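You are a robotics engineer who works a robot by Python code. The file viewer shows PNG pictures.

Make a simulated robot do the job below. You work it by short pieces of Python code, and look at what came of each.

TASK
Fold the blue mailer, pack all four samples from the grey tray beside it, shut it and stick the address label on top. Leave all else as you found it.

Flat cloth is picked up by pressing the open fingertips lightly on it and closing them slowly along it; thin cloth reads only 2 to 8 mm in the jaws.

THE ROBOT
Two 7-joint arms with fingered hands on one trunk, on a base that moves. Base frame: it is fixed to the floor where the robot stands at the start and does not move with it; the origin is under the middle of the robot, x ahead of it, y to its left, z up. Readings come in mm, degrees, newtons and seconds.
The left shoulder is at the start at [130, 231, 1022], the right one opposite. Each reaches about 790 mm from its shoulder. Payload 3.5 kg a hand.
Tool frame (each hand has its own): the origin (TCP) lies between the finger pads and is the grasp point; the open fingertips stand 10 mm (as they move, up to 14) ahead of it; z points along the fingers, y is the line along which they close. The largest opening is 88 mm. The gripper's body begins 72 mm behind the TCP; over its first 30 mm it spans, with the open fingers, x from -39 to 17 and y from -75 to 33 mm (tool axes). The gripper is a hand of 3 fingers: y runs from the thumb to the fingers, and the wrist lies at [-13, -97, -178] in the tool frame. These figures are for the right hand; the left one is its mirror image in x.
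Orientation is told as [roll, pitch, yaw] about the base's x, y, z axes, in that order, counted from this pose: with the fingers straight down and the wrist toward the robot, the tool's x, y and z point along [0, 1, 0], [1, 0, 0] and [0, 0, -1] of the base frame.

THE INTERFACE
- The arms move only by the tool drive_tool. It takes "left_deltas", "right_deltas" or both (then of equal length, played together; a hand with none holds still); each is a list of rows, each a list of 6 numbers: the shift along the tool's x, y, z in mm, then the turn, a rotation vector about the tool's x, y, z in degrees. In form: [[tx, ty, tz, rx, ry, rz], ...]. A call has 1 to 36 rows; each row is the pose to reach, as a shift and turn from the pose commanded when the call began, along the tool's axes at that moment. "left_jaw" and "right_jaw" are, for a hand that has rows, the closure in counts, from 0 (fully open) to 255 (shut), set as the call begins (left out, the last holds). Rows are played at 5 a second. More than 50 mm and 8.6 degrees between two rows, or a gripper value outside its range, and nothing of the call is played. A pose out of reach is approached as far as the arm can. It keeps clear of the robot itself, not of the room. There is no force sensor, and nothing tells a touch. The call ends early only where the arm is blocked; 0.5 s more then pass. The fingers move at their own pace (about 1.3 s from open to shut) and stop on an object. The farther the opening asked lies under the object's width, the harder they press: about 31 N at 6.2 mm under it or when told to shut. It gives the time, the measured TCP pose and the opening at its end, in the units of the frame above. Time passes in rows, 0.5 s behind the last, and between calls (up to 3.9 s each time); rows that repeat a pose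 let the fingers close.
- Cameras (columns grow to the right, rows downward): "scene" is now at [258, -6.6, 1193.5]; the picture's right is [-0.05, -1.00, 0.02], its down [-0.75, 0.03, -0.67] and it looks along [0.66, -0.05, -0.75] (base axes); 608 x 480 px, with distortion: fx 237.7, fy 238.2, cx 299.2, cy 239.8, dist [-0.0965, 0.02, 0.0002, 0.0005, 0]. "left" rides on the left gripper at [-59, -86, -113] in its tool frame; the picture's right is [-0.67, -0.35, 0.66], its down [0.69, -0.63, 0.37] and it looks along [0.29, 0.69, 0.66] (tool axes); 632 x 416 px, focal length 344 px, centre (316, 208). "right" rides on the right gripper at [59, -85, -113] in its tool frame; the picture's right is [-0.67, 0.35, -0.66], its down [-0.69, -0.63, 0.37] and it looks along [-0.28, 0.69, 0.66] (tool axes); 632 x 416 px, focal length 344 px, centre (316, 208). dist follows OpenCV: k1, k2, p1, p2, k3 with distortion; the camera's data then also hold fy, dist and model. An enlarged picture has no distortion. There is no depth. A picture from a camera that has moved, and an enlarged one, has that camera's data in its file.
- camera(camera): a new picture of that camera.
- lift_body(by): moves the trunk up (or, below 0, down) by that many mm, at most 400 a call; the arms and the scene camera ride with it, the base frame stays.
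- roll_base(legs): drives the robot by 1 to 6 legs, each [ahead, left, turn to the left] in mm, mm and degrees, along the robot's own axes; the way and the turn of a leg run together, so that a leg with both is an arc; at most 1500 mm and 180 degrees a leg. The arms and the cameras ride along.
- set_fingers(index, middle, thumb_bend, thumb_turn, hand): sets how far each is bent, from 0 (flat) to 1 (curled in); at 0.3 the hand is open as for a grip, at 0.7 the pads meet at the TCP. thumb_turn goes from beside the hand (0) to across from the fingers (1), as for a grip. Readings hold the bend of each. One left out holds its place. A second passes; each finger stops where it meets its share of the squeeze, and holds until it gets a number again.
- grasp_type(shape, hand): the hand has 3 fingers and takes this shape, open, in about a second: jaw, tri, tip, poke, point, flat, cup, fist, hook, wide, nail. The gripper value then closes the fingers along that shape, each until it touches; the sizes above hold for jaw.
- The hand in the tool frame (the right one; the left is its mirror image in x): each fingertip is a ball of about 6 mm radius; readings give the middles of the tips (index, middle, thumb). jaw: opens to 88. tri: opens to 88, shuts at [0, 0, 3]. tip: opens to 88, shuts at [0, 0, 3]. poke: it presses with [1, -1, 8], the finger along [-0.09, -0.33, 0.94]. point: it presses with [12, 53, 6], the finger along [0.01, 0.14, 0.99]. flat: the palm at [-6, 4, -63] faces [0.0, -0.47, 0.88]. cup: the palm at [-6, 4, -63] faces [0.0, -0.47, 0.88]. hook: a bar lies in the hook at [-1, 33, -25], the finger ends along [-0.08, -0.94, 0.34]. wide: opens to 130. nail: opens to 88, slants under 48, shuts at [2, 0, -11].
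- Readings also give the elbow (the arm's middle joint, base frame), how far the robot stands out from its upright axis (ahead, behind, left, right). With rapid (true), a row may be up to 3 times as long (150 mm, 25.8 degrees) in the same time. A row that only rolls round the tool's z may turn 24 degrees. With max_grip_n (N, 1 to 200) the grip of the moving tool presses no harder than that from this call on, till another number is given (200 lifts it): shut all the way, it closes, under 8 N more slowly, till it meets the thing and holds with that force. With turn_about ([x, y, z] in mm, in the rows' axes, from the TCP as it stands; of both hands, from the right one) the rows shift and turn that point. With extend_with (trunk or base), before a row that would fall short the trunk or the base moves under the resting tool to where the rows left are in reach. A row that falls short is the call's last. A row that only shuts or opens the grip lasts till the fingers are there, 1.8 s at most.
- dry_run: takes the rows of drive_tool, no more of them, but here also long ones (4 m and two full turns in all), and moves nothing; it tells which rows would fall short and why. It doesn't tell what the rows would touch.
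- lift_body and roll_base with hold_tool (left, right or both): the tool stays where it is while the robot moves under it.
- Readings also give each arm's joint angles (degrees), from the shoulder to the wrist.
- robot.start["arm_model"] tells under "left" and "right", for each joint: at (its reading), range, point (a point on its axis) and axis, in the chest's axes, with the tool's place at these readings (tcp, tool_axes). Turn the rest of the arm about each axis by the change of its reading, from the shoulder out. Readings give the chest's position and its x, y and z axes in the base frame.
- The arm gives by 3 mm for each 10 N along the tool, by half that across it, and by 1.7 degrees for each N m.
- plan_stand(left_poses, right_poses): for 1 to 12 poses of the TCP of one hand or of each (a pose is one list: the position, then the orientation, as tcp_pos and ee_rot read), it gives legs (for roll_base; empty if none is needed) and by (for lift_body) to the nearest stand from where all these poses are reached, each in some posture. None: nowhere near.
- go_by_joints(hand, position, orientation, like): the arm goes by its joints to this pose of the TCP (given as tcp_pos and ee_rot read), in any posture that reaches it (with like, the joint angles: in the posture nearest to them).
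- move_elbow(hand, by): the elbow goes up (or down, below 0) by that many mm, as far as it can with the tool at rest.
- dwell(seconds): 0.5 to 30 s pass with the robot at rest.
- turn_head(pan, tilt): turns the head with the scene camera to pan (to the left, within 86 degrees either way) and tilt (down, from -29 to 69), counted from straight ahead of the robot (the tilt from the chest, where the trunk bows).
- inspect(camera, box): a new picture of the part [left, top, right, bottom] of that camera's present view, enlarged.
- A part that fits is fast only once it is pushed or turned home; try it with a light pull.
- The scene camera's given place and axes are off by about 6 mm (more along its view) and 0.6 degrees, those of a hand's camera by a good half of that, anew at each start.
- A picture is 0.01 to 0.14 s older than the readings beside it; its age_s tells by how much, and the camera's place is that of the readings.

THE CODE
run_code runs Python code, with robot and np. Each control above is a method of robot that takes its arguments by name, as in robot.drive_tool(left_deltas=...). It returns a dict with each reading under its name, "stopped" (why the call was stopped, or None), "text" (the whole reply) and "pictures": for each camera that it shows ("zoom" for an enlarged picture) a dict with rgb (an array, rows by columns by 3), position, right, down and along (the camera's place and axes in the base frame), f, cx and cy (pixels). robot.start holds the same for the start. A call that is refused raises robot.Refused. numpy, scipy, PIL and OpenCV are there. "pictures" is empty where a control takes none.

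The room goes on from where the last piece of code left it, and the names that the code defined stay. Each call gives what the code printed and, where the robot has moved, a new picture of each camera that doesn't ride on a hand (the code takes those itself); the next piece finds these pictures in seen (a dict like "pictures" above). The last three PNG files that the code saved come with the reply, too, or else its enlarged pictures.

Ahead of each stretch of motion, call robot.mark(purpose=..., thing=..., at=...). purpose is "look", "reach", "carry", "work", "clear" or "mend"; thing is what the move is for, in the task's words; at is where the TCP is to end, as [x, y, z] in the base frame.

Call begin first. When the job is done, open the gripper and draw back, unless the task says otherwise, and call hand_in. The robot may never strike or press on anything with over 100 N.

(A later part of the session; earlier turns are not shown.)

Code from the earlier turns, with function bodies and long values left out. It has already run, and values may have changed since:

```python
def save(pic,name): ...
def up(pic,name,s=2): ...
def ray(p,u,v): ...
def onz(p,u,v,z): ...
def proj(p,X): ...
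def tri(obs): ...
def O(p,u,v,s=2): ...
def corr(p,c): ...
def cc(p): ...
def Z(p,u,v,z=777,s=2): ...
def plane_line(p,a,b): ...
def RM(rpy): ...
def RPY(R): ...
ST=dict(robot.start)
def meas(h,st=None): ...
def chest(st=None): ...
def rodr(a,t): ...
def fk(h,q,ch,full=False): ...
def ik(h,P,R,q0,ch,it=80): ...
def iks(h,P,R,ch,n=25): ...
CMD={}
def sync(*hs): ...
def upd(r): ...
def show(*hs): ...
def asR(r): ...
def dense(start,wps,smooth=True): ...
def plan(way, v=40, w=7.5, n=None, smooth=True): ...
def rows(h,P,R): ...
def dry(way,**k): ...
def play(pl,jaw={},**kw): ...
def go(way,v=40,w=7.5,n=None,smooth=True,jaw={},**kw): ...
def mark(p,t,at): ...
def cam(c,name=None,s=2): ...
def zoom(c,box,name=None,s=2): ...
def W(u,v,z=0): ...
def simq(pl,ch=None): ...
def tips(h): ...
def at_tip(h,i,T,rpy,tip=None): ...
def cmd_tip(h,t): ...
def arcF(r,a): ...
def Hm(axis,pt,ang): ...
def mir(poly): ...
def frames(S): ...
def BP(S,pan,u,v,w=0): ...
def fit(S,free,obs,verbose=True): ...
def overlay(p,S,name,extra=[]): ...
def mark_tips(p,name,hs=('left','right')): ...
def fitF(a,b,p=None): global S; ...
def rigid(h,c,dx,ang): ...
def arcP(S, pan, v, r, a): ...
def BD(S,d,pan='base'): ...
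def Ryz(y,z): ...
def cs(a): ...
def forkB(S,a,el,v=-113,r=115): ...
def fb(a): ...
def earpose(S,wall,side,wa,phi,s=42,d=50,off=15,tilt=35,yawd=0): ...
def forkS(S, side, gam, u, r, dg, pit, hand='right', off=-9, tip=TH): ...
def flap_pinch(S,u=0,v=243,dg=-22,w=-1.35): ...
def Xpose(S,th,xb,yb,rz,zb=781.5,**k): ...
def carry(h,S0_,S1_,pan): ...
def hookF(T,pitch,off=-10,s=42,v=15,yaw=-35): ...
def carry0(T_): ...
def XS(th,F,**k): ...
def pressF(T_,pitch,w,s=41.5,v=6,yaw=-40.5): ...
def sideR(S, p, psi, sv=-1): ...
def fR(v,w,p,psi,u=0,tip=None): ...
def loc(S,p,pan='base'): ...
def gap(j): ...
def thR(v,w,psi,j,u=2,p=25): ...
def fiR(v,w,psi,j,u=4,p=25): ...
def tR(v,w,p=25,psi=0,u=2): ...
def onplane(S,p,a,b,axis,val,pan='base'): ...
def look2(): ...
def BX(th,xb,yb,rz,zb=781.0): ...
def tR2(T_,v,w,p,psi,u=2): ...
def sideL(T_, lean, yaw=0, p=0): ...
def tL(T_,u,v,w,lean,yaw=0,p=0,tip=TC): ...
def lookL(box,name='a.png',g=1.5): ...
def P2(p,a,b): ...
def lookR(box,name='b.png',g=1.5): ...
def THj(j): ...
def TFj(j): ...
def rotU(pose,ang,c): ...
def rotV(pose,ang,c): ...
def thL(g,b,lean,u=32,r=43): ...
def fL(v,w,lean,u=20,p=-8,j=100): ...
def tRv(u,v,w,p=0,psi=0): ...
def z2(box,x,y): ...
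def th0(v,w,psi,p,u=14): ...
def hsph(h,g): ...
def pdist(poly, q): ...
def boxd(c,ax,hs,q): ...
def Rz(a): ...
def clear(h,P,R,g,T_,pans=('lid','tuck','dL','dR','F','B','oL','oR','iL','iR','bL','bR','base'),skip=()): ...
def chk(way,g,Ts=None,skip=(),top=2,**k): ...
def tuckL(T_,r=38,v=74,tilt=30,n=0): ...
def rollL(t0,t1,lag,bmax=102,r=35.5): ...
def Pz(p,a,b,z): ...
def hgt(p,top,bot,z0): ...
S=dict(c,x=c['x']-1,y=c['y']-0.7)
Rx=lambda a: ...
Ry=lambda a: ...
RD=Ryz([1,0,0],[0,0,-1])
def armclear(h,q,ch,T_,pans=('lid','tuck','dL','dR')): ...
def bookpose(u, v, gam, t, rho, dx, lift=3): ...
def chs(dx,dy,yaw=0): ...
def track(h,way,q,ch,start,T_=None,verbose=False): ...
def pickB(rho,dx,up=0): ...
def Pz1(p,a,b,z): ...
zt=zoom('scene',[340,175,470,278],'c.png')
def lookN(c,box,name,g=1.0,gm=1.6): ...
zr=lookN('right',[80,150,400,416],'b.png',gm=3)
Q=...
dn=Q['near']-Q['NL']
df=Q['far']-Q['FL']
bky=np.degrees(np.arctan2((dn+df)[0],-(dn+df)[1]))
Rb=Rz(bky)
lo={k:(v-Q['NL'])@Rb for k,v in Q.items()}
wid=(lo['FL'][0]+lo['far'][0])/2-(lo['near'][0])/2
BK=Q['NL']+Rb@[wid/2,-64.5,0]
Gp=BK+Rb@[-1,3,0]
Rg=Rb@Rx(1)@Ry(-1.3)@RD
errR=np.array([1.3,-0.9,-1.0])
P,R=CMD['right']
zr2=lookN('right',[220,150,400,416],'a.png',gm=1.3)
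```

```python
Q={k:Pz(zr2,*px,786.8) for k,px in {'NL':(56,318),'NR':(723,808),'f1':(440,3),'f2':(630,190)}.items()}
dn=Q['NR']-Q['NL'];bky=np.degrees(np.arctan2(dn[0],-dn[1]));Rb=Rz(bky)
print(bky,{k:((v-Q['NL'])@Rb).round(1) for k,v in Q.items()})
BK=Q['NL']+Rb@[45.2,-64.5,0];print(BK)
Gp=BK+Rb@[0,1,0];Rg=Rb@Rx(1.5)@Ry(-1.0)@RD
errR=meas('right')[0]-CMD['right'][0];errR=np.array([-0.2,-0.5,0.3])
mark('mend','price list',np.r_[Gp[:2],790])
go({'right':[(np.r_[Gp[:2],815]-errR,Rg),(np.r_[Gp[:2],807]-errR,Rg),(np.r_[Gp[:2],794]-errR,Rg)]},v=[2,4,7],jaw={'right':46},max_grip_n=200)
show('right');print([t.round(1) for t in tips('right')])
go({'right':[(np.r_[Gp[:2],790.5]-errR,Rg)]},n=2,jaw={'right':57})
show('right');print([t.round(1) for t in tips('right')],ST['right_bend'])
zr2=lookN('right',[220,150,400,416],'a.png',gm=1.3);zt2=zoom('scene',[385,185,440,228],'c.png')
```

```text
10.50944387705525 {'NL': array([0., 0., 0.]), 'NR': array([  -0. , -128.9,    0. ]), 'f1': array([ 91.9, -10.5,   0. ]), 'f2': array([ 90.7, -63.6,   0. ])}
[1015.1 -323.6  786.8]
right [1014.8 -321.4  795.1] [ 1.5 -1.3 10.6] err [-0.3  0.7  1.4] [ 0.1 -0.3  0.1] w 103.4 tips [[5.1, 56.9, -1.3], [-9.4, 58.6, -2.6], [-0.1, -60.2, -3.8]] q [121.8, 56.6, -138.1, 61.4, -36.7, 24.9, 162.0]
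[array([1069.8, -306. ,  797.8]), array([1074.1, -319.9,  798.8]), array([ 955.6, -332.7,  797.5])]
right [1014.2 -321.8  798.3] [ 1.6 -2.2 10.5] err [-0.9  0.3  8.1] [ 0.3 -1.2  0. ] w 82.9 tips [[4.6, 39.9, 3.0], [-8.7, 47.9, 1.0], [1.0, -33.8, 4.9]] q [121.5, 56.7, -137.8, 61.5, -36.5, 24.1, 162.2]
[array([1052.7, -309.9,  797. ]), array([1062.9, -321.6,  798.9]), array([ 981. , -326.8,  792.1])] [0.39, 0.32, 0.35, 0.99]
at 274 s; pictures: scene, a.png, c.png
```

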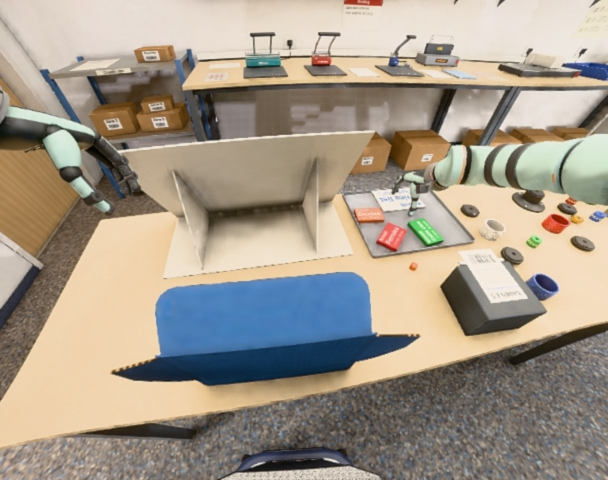

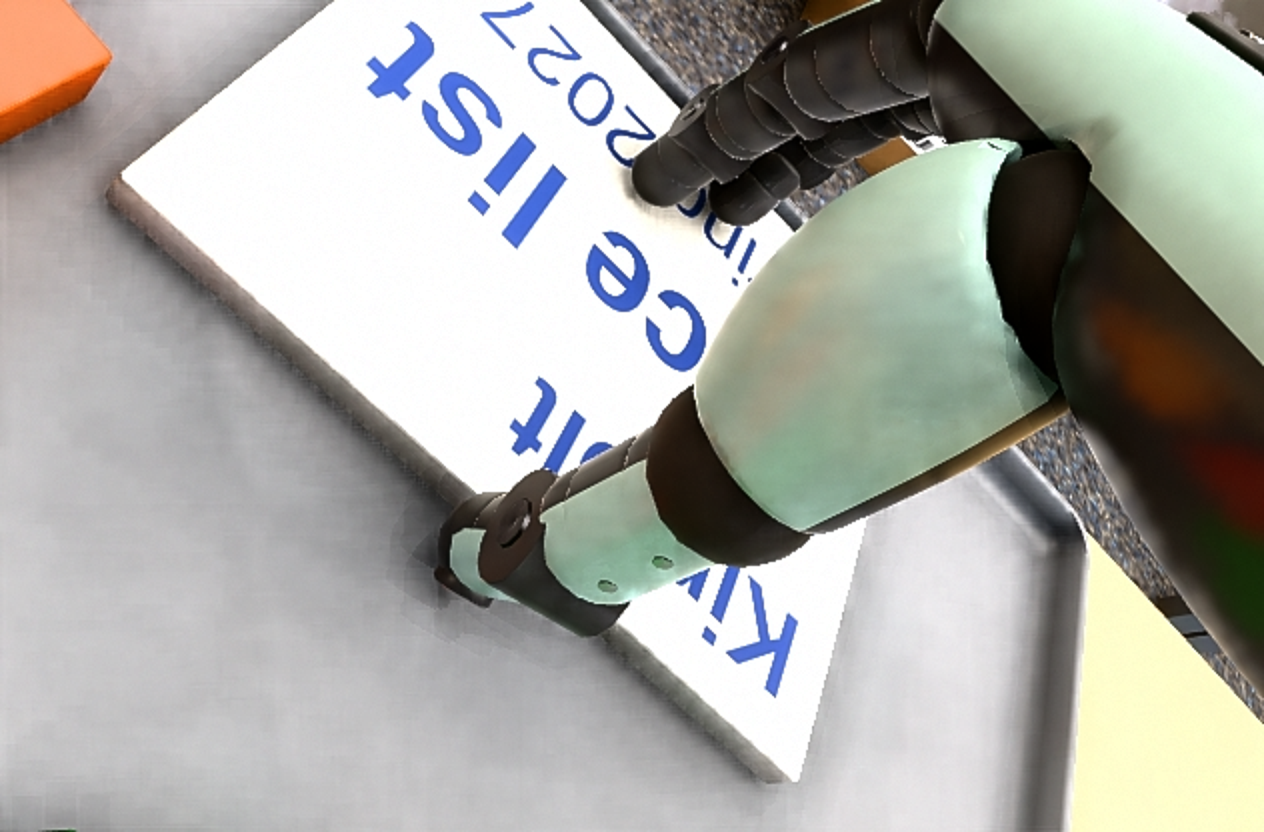

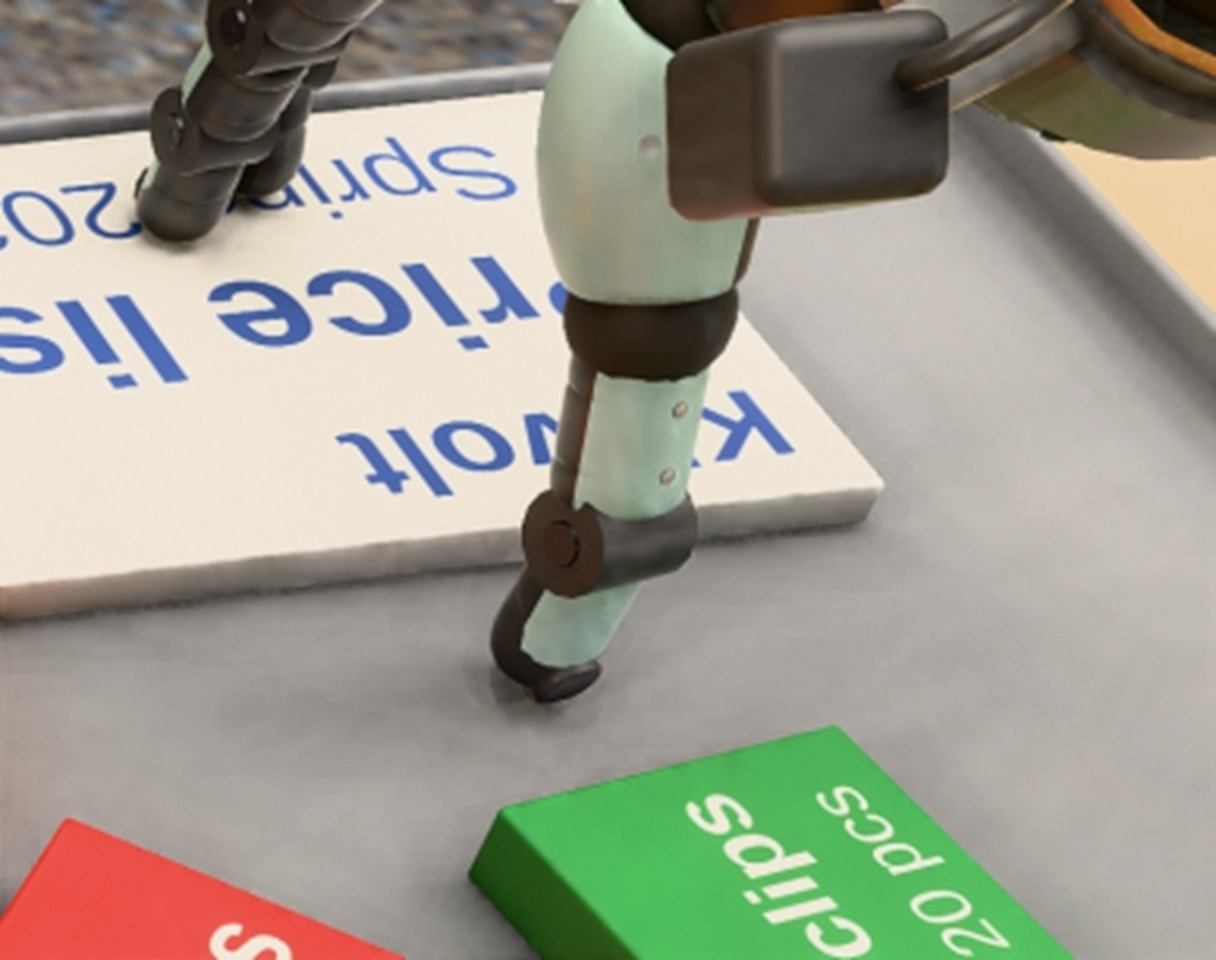

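```python
ztB=zt;zt=zoom('scene',[340,175,470,278],'c.png');R27=cam('right','b.png')
show('right')
```

```text
right [1014.2 -321.8  798.3] [ 1.6 -2.2 10.5] err [-0.9  0.3  8.1] [ 0.3 -1.2  0. ] w 82.9 tips [[4.6, 39.9, 3.0], [-8.7, 47.9, 1.0], [1.0, -33.8, 4.9]] q [121.5, 56.7, -137.8, 61.5, -36.5, 24.1, 162.2]
at 274 s; pictures: c.png, b.png
```

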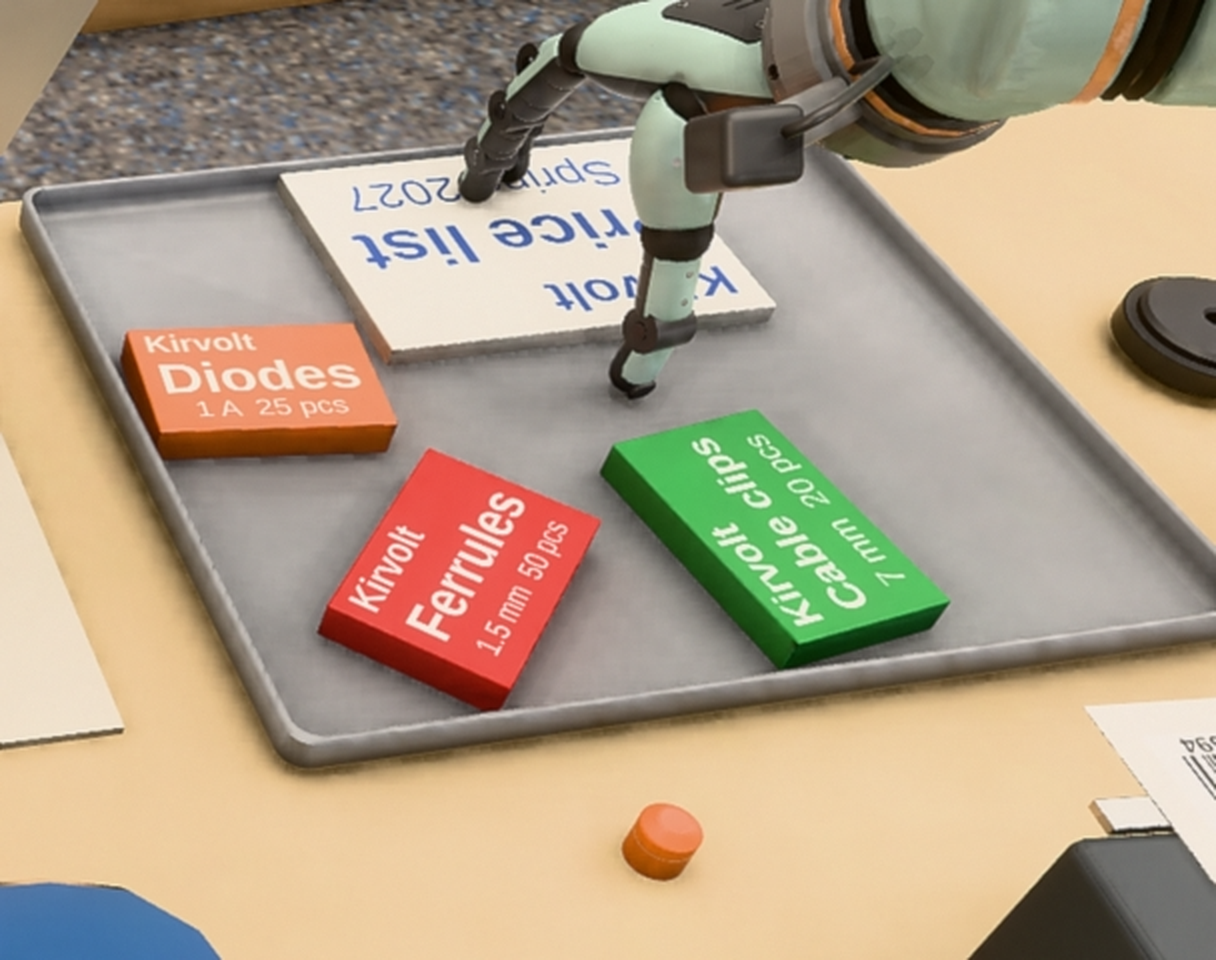

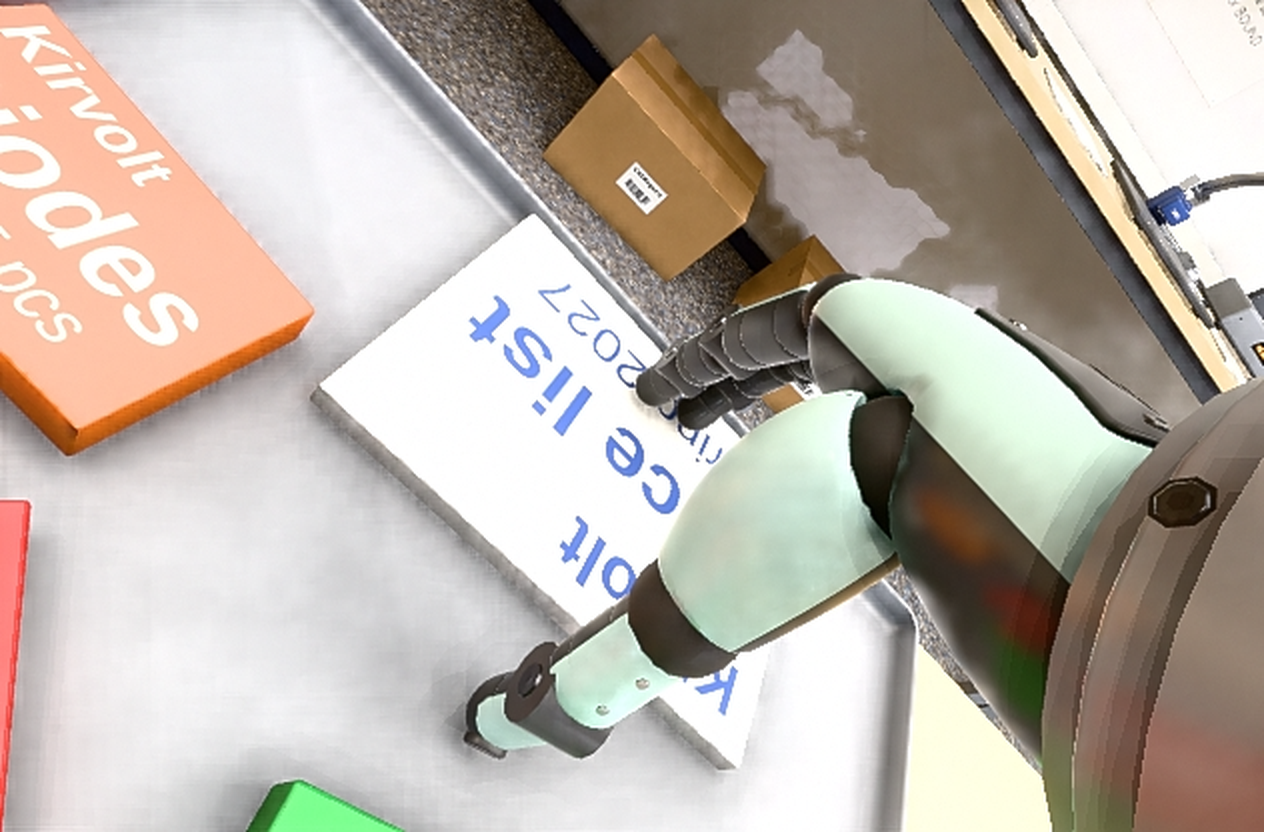

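```python
print('tray NL',(Pz(zt,300,745,791)-Pz(ztB,320,775,791)).round(1),'dio',(Pz(zt,354,323,793)-Pz(ztB,374,341,793)).round(1),'clip',(Pz(zt,948,601,793)-Pz(ztB,984,632,793)).round(1),'cap',(Pz(zt,667,826,790)-Pz(ztB,677,830,790)).round(1))
P,R=meas('right')
for k,px in {'FL':(533,215),'NL':(319,385),'NR':(736,770)}.items(): X=Pz(R27,*px,787);print(k,X.round(1),((X-P)@R).round(1))
print('thumb',((Pz(R27,492,715,788)-P)@R).round(1),'dio',Pz(R27,314,314,792.3).round(1),Pz(R27,76,430,792.3).round(1),'green',Pz(R27,300,781,793).round(1),'red',Pz(R27,29,502,791.5).round(1))
r=robot.camera(camera='right');print(r['text'][:600])
```

```text
tray NL [8.6 2.3 0. ] dio [8.3 3.1 0. ] clip [10.5  3.5  0. ] cap [0.3 1.5 0. ]
FL [1073.5 -246.7  787. ] [62.6 71.5 15.8]
NL [ 985.  -258.4  787. ] [ 67.3 -17.6  12.5]
NR [1001.6 -384.8  787. ] [-59.9 -24.3   8.7]
thumb [  3.4 -48.3   8.6] dio [ 991.  -247.3  792.3] [ 947.  -247.8  792.3] green [ 936.6 -307.4  793. ] red [ 937.  -253.6  791.5]
taken
at 274 s; pictures: none, as the robot has not moved
```

```python
P,R=CMD['right']
mark('mend','grey tray',P+[-10,-2,3])
go({'right':[(P+[-10.5,-2.3,2.5],R)]},n=3)
show('right');print(ST['right_bend'])
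mark('mend','price list',P+[-10,-2,3])
r=upd(robot.set_fingers(hand='right',index=0.45,middle=0.45));show('right');print(ST['right_bend'])
R28=cam('right','b.png');zt=zoom('scene',[340,175,470,278],'c.png')
```

```text
right [1003.6 -323.9  794.6] [ 1.5 -1.6 10.6] err [-1.   0.5  1.9] [ 0.1 -0.6  0.1] w 103.4 tips [[4.4, 54.6, -2.0], [-8.3, 58.9, -1.2], [-0.6, -56.8, -2.4]] q [123.9, 58.3, -140.3, 66.1, -37.0, 21.7, 164.1]
[0.26, 0.24, 0.03, 1.0]
right [1003.8 -323.3  800.4] [ 1.6 -2.1 10.5] err [-0.8  1.1  7.7] [ 0.3 -1.1  0. ] w 68.6 tips [[4.4, 26.8, 3.8], [-9.0, 40.6, 3.6], [-0.6, -56.8, -2.4]] q [124.0, 58.5, -140.1, 66.0, -37.0, 21.7, 164.0]
[0.51, 0.38, 0.04, 0.99]
at 276 s; pictures: scene, b.png, c.png
```

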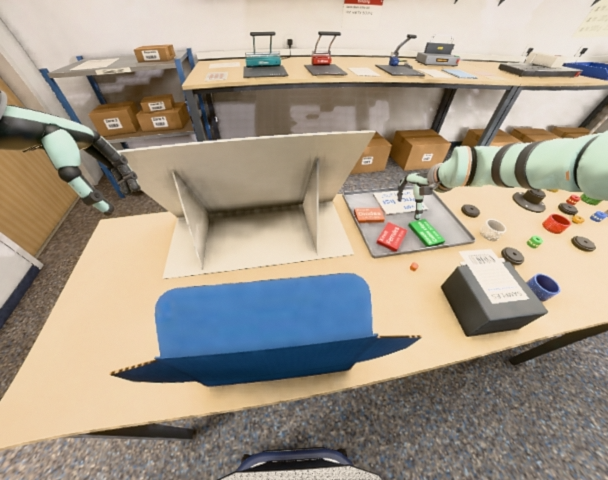

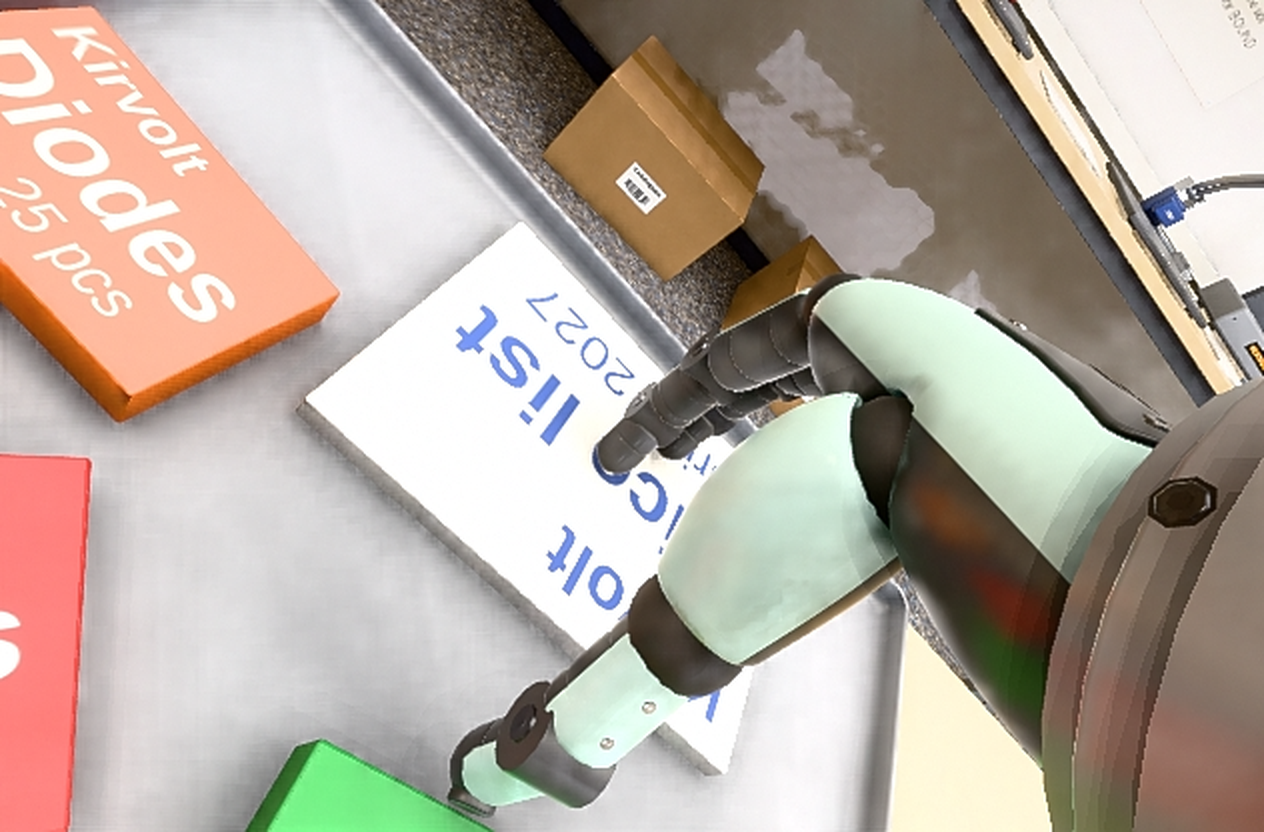

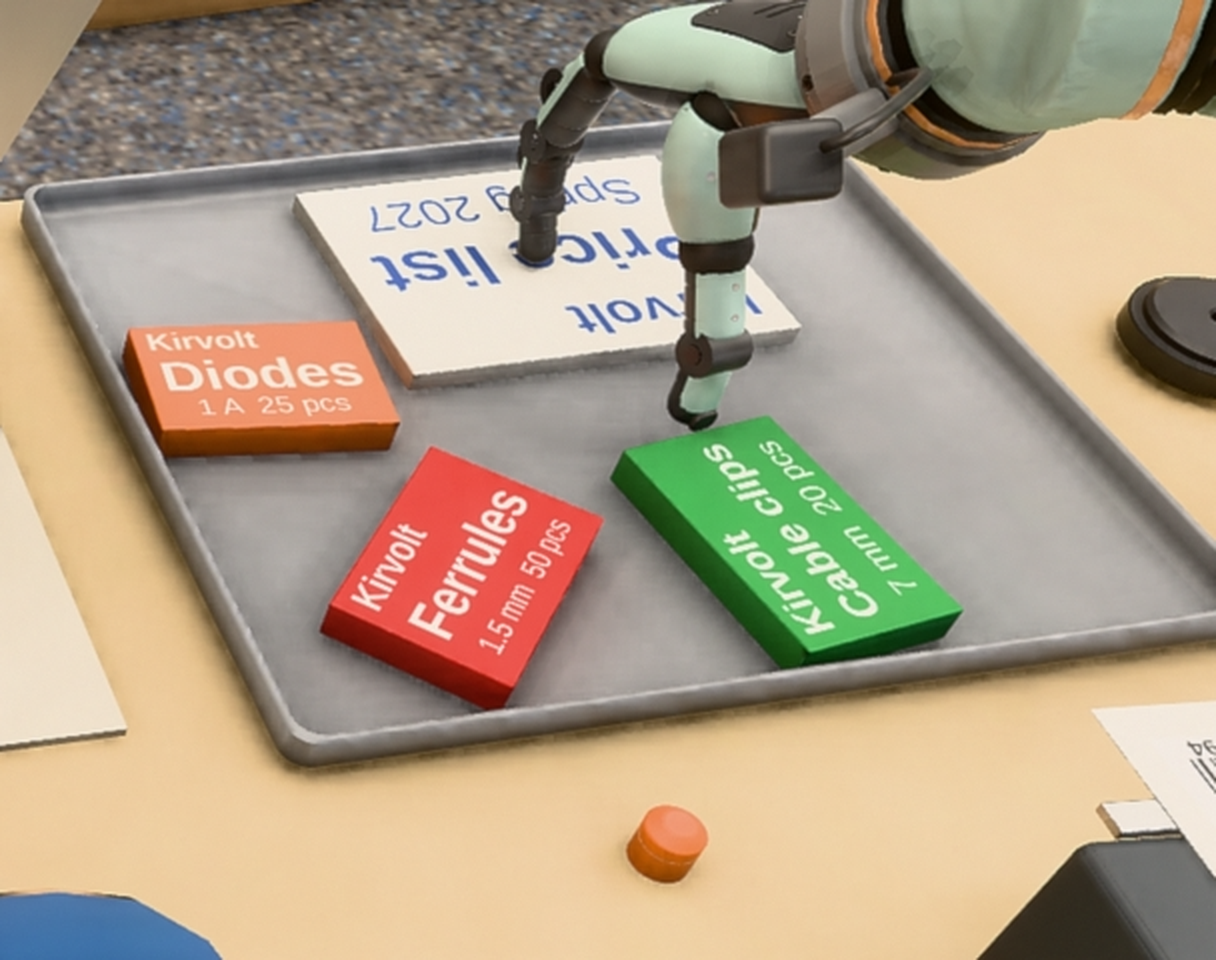

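```python
P,R=CMD['right'];Rb=Rz(10.5)
R2=Rb@Rx(1.5)@Ry(3.0)@RD
a=(P+Rb@[-2,0,6.5],R2);b=(P+Rb@[-15,0,7.3],R2);c=(P+Rb@[-14,0,20],R2)
mark('mend','price list',b[0])
go({'right':[a,b,c]},v=[5,6,8],smooth=False)
show('right')
zr=lookN('right',[80,60,400,416],'b.png',gm=2.5);zt=zoom('scene',[340,175,470,278],'c.png')
```

```text
right [ 990.8 -326.1  813.1] [ 1.5  3.  10.7] err [-0.   0.9  0.4] [-0.   0.   0.1] w 75.4 tips [[5.4, 32.7, 3.1], [-9.1, 32.1, 4.2], [-0.6, -56.8, -2.4]] q [128.0, 58.6, -142.8, 66.7, -38.5, 29.5, 162.8]
at 278 s; pictures: scene, b.png, c.png
```

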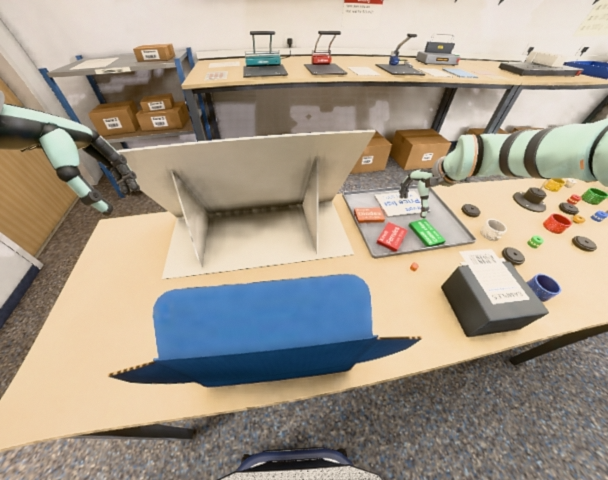

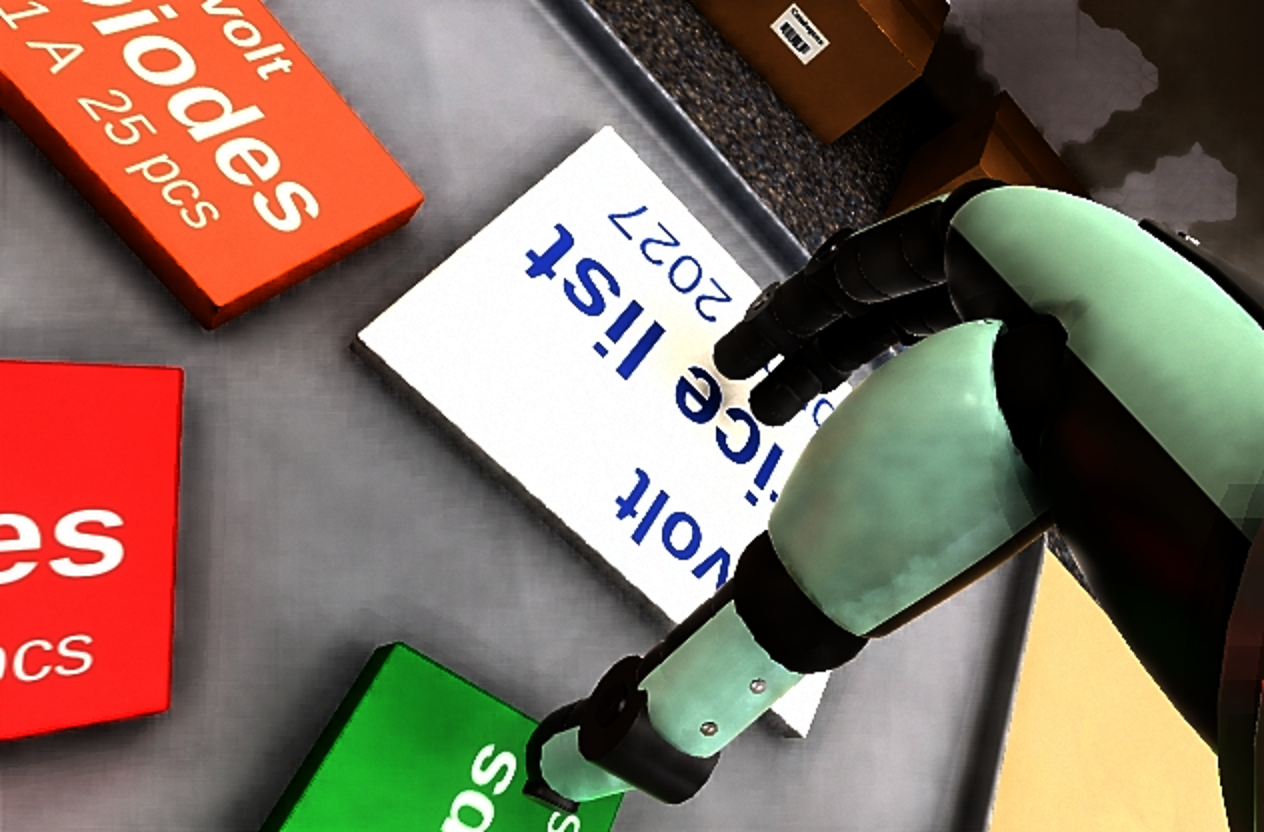

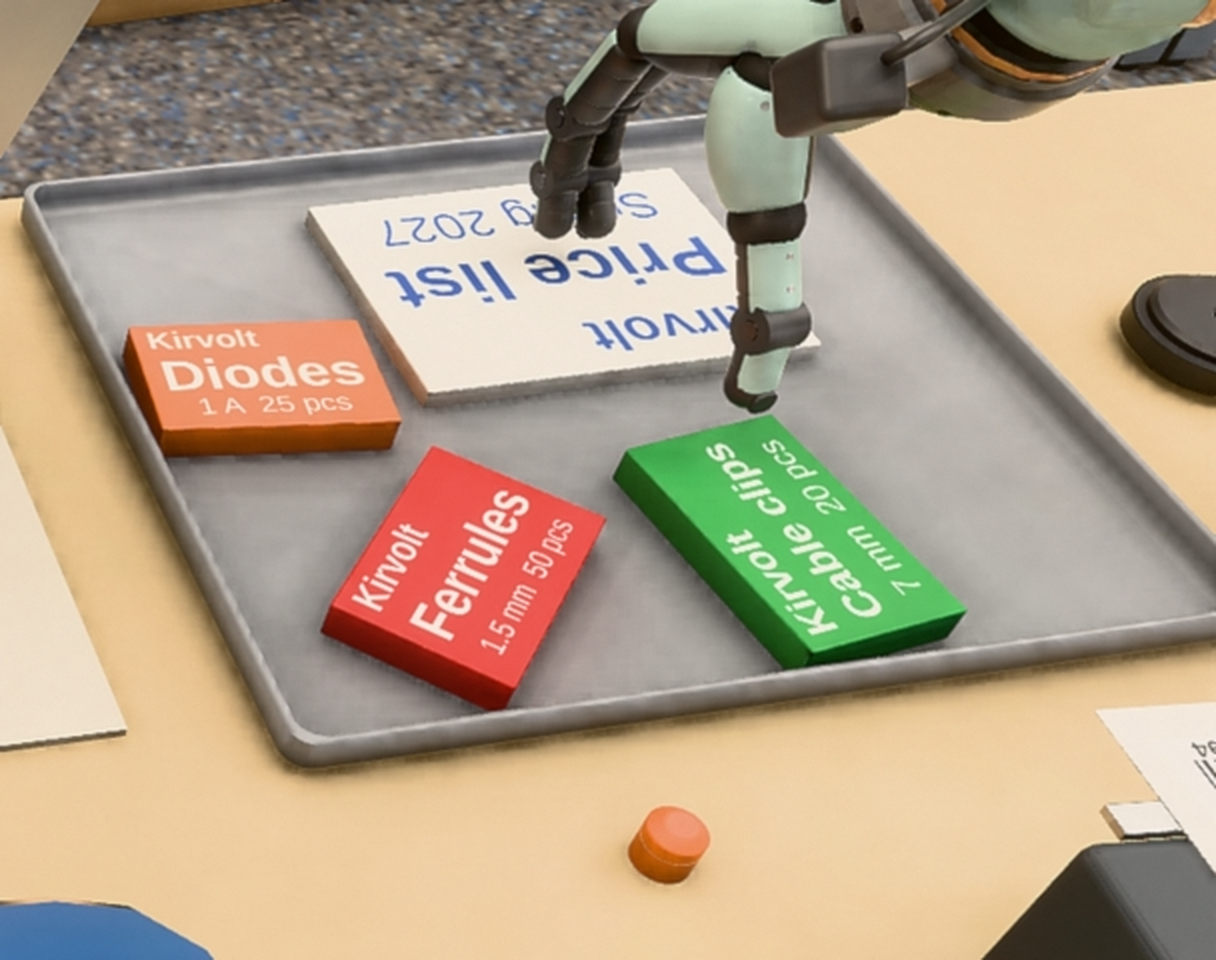

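```python
Q={k:Pz(zr,*px,786.8) for k,px in {'FL':(610,126),'NL':(358,334),'NR':(806,738),'f2':(758,283)}.items()}
dn=Q['NR']-Q['NL'];bky=np.degrees(np.arctan2(dn[0],-dn[1]));Rb=Rz(bky)
print(bky,{k:((v-Q['NL'])@Rb).round(1) for k,v in Q.items()},'rim foot',((Pz(zr,735,222,781.5)-Q['NL'])@Rb).round(1),'rim top',((Pz(zr,752,200,790)-Q['NL'])@Rb).round(1),'green',((Pz(zr,540,722,793)-Q['NL'])@Rb).round(1))
BK=Q['NL']+Rb@[45.2,-64.5,0];print(BK)
Gp=BK+Rb@[-1.5,1.5,0];Rg=Rb@Rx(1.5)@Ry(-1.0)@RD
errR=np.array([-0.3,0.6,0.6])
mark('reach','price list',np.r_[Gp[:2],792.5])
go({'right':[(np.r_[Gp[:2],808]-errR,Rg)]},n=5,jaw={'right':54})
show('right')
zr2=lookN('right',[220,150,400,416],'a.png',gm=1.3)
```

```text
8.212108501666172 {'FL': array([90.9, -0.6,  0. ]), 'NL': array([0., 0., 0.]), 'NR': array([   0. , -130.2,    0. ]), 'f2': array([ 91.9, -58.9,   0. ])} rim foot [108.5 -43.9  -5.3] rim top [110.7 -42.1   3.2] green [-34.1 -70.4   6.2]
[1019.1 -321.3  786.8]
right [1017.1 -321.7  808.1] [ 1.6 -1.2  8.1] err [-0.6 -1.1  0.7] [ 0.1 -0.2 -0.1] w 102.1 tips [[4.6, 56.1, -1.6], [-8.8, 57.1, 0.0], [-0.2, -57.7, -3.9]] q [124.7, 55.5, -141.6, 61.9, -36.5, 25.1, 166.1]
at 279 s; pictures: scene, a.png
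```

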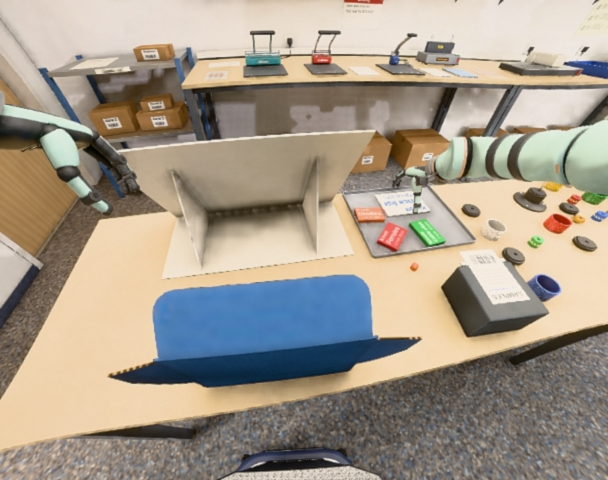

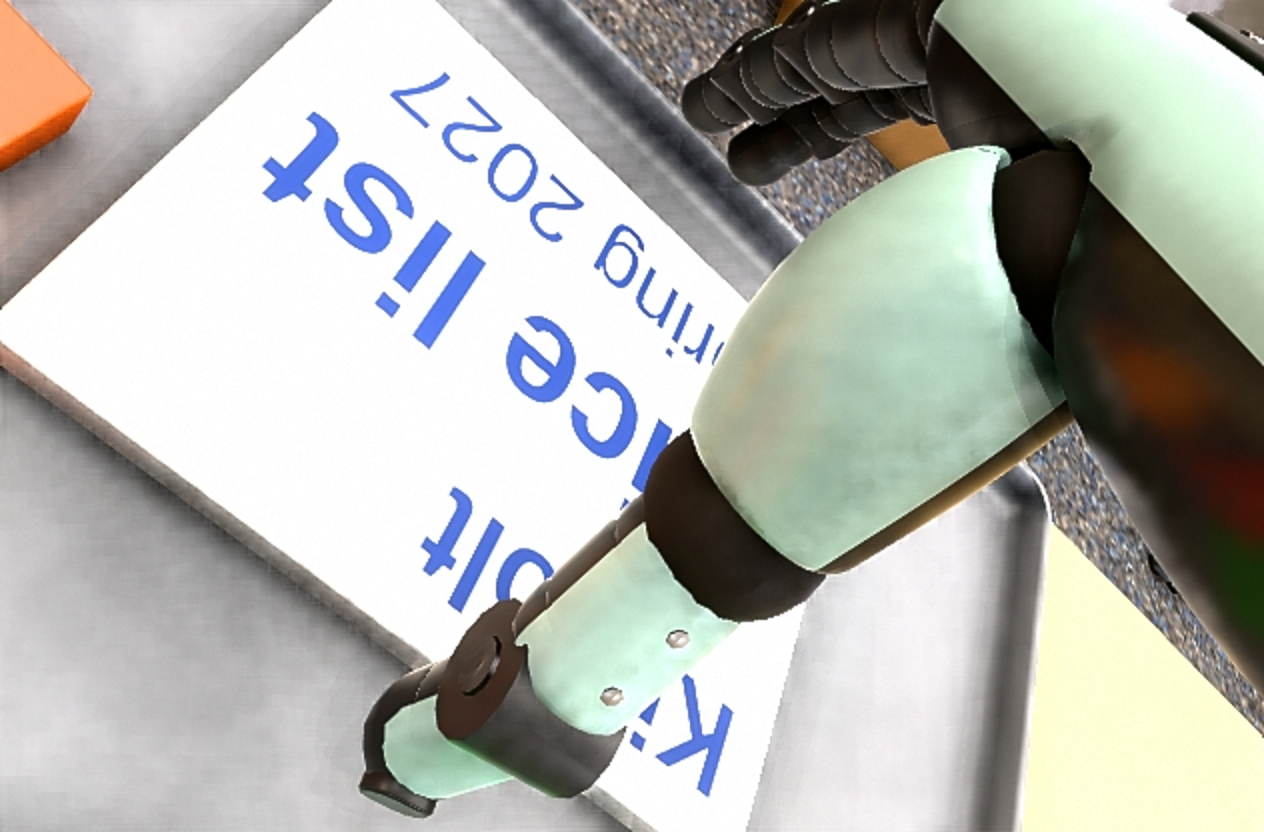

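```python
P,R=CMD['right'];m=meas('right')[0]
go({'right':[(P+[0,0,792.2-m[2]],R)]},n=3)
show('right');print([t.round(1) for t in tips('right')])
P,R=CMD['right']
go({'right':[(P+Rb@[1,0,0],R)]},n=6,jaw={'right':255},max_grip_n=4.5)
show('right');print([t.round(1) for t in tips('right')],ST['right_bend'])
zr2=lookN('right',[220,150,400,416],'a.png',gm=1.3);zt2=zoom('scene',[385,180,440,223],'c.png')
```

```text
right [1017.5 -321.5  791. ] [ 1.6 -1.2  8.1] err [-0.2 -0.9 -0.5] [ 0.1 -0.2 -0.1] w 102.1 tips [[4.6, 56.1, -1.6], [-8.8, 57.1, 0.0], [-0.2, -57.7, -3.9]] q [122.5, 55.0, -140.9, 61.5, -35.9, 23.3, 166.1]
[array([1072.4, -309.1,  793.9]), array([1075.3, -322.2,  792. ]), array([ 960.4, -329.9,  793.7])]
right [1017.6 -320.4  792.4] [ 1.5 -1.3  8. ] err [-1.1  0.1  0.9] [ 0.  -0.3 -0.2] w 82.3 tips [[4.4, 48.6, 2.1], [-8.7, 48.9, 3.4], [-0.1, -50.6, 0.2]] q [122.5, 54.8, -140.9, 61.0, -35.9, 23.5, 166.1]
[array([1065.1, -309.2,  791.5]), array([1067.3, -322.1,  789.9]), array([ 967.5, -327.5,  791. ])] [0.31, 0.31, 0.34, 0.97]
at 282 s; pictures: scene, a.png, c.png
```

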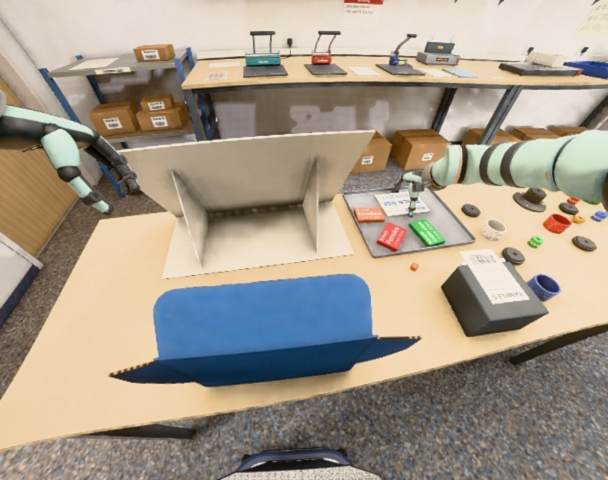

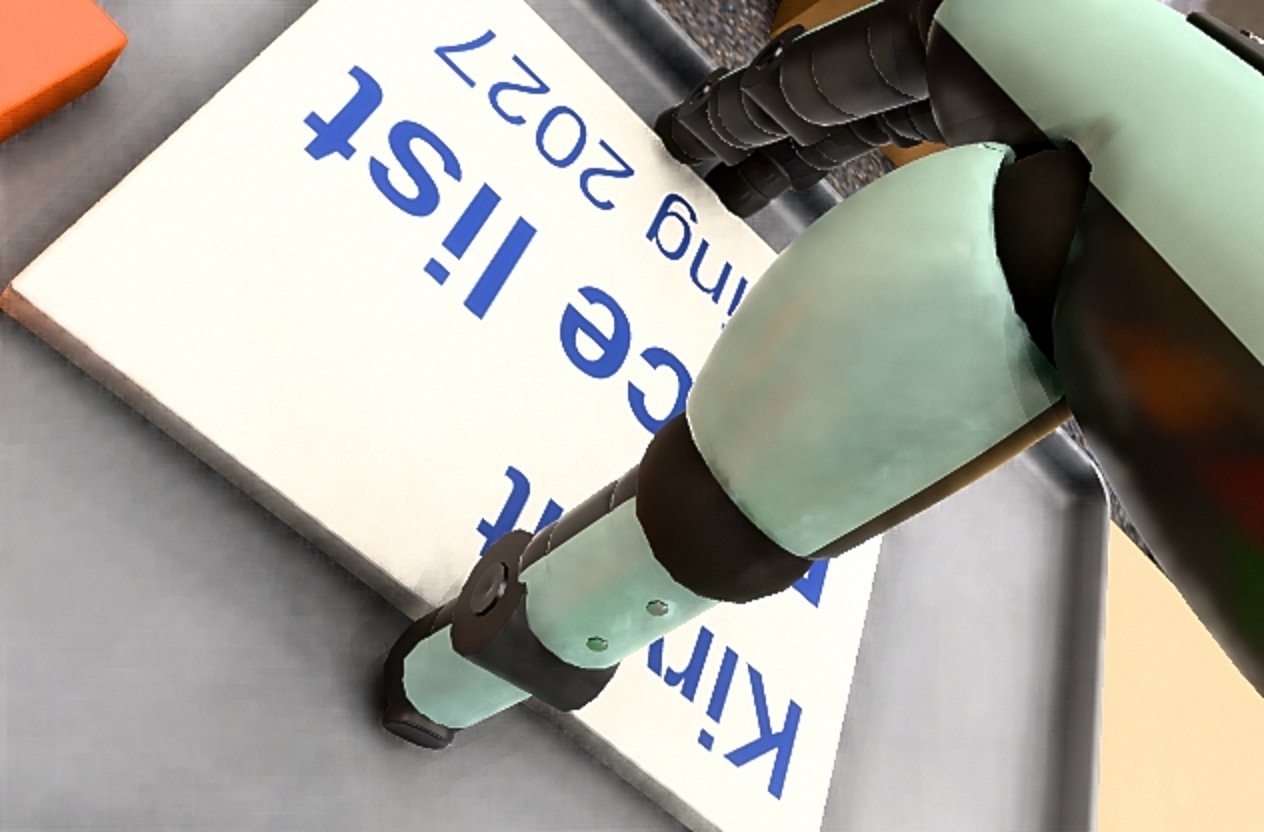

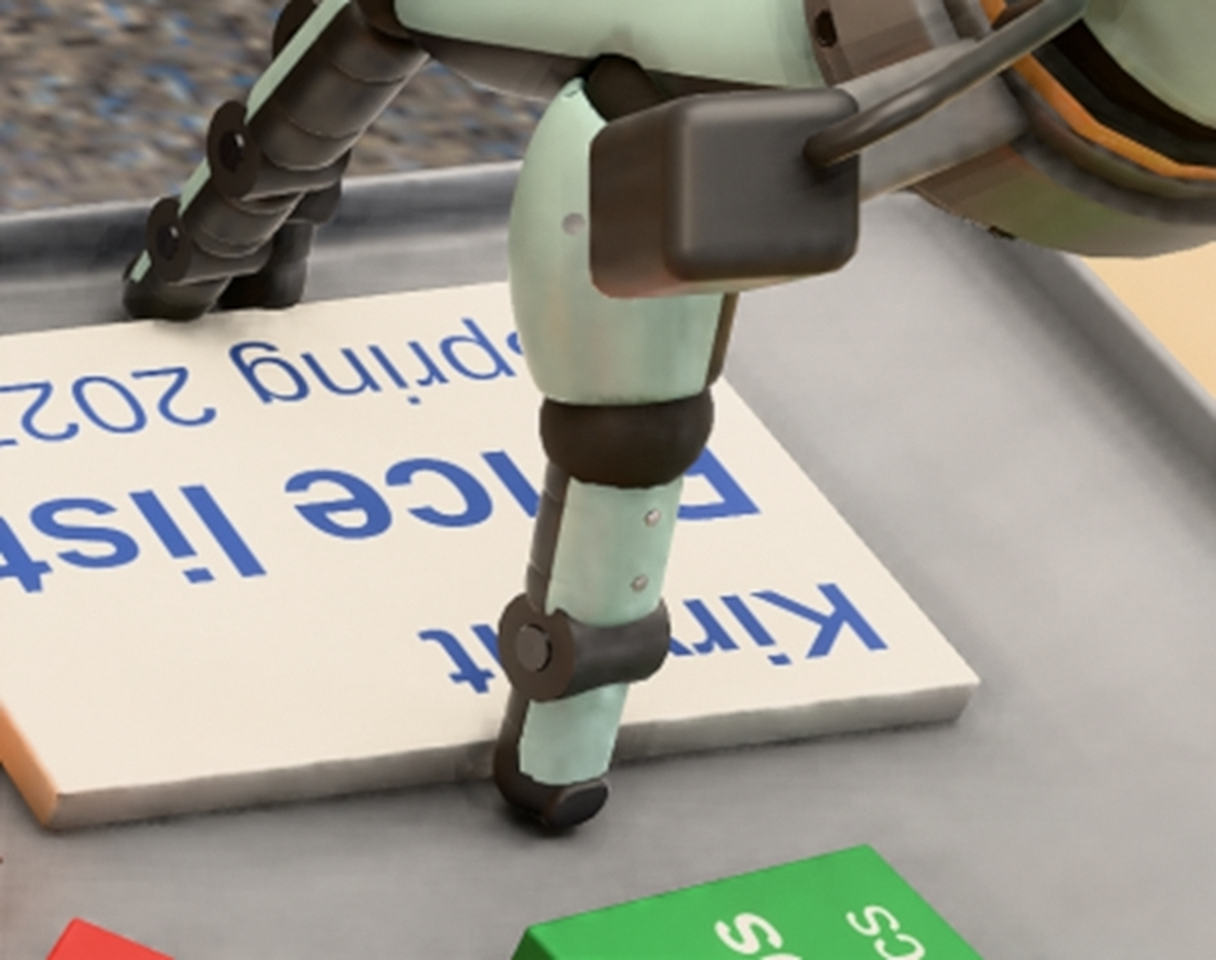

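```python
P,R=CMD['right']
mark('carry','price list',BP(S,'base',3,-20,25))
go({'right':[(P+[0,0,8],R),(P+[0,0,16],R),(P+[-10,30,20],R)]},v=[8,8,16],smooth=False)
show('right');print([t.round(1) for t in tips('right')],ST['right_bend'])
zr2=lookN('right',[200,130,400,416],'a.png',gm=1.3);zt2=zoom('scene',[360,170,450,240],'c.png')
```

```text
right [1009.2 -291.1  811.2] [ 1.5 -1.2  8. ] err [ 0.5 -0.6 -0.3] [ 0.  -0.2 -0.2] w 82.3 tips [[4.4, 48.6, 2.1], [-8.7, 48.9, 3.4], [-0.1, -50.6, 0.2]] q [129.8, 52.6, -147.2, 68.1, -35.9, 20.3, 173.7]
[array([1056.7, -279.9,  810.2]), array([1058.9, -292.8,  808.6]), array([ 959.1, -298.2,  809.9])] [0.31, 0.31, 0.34, 0.97]
at 283 s; pictures: scene, a.png, c.png
```

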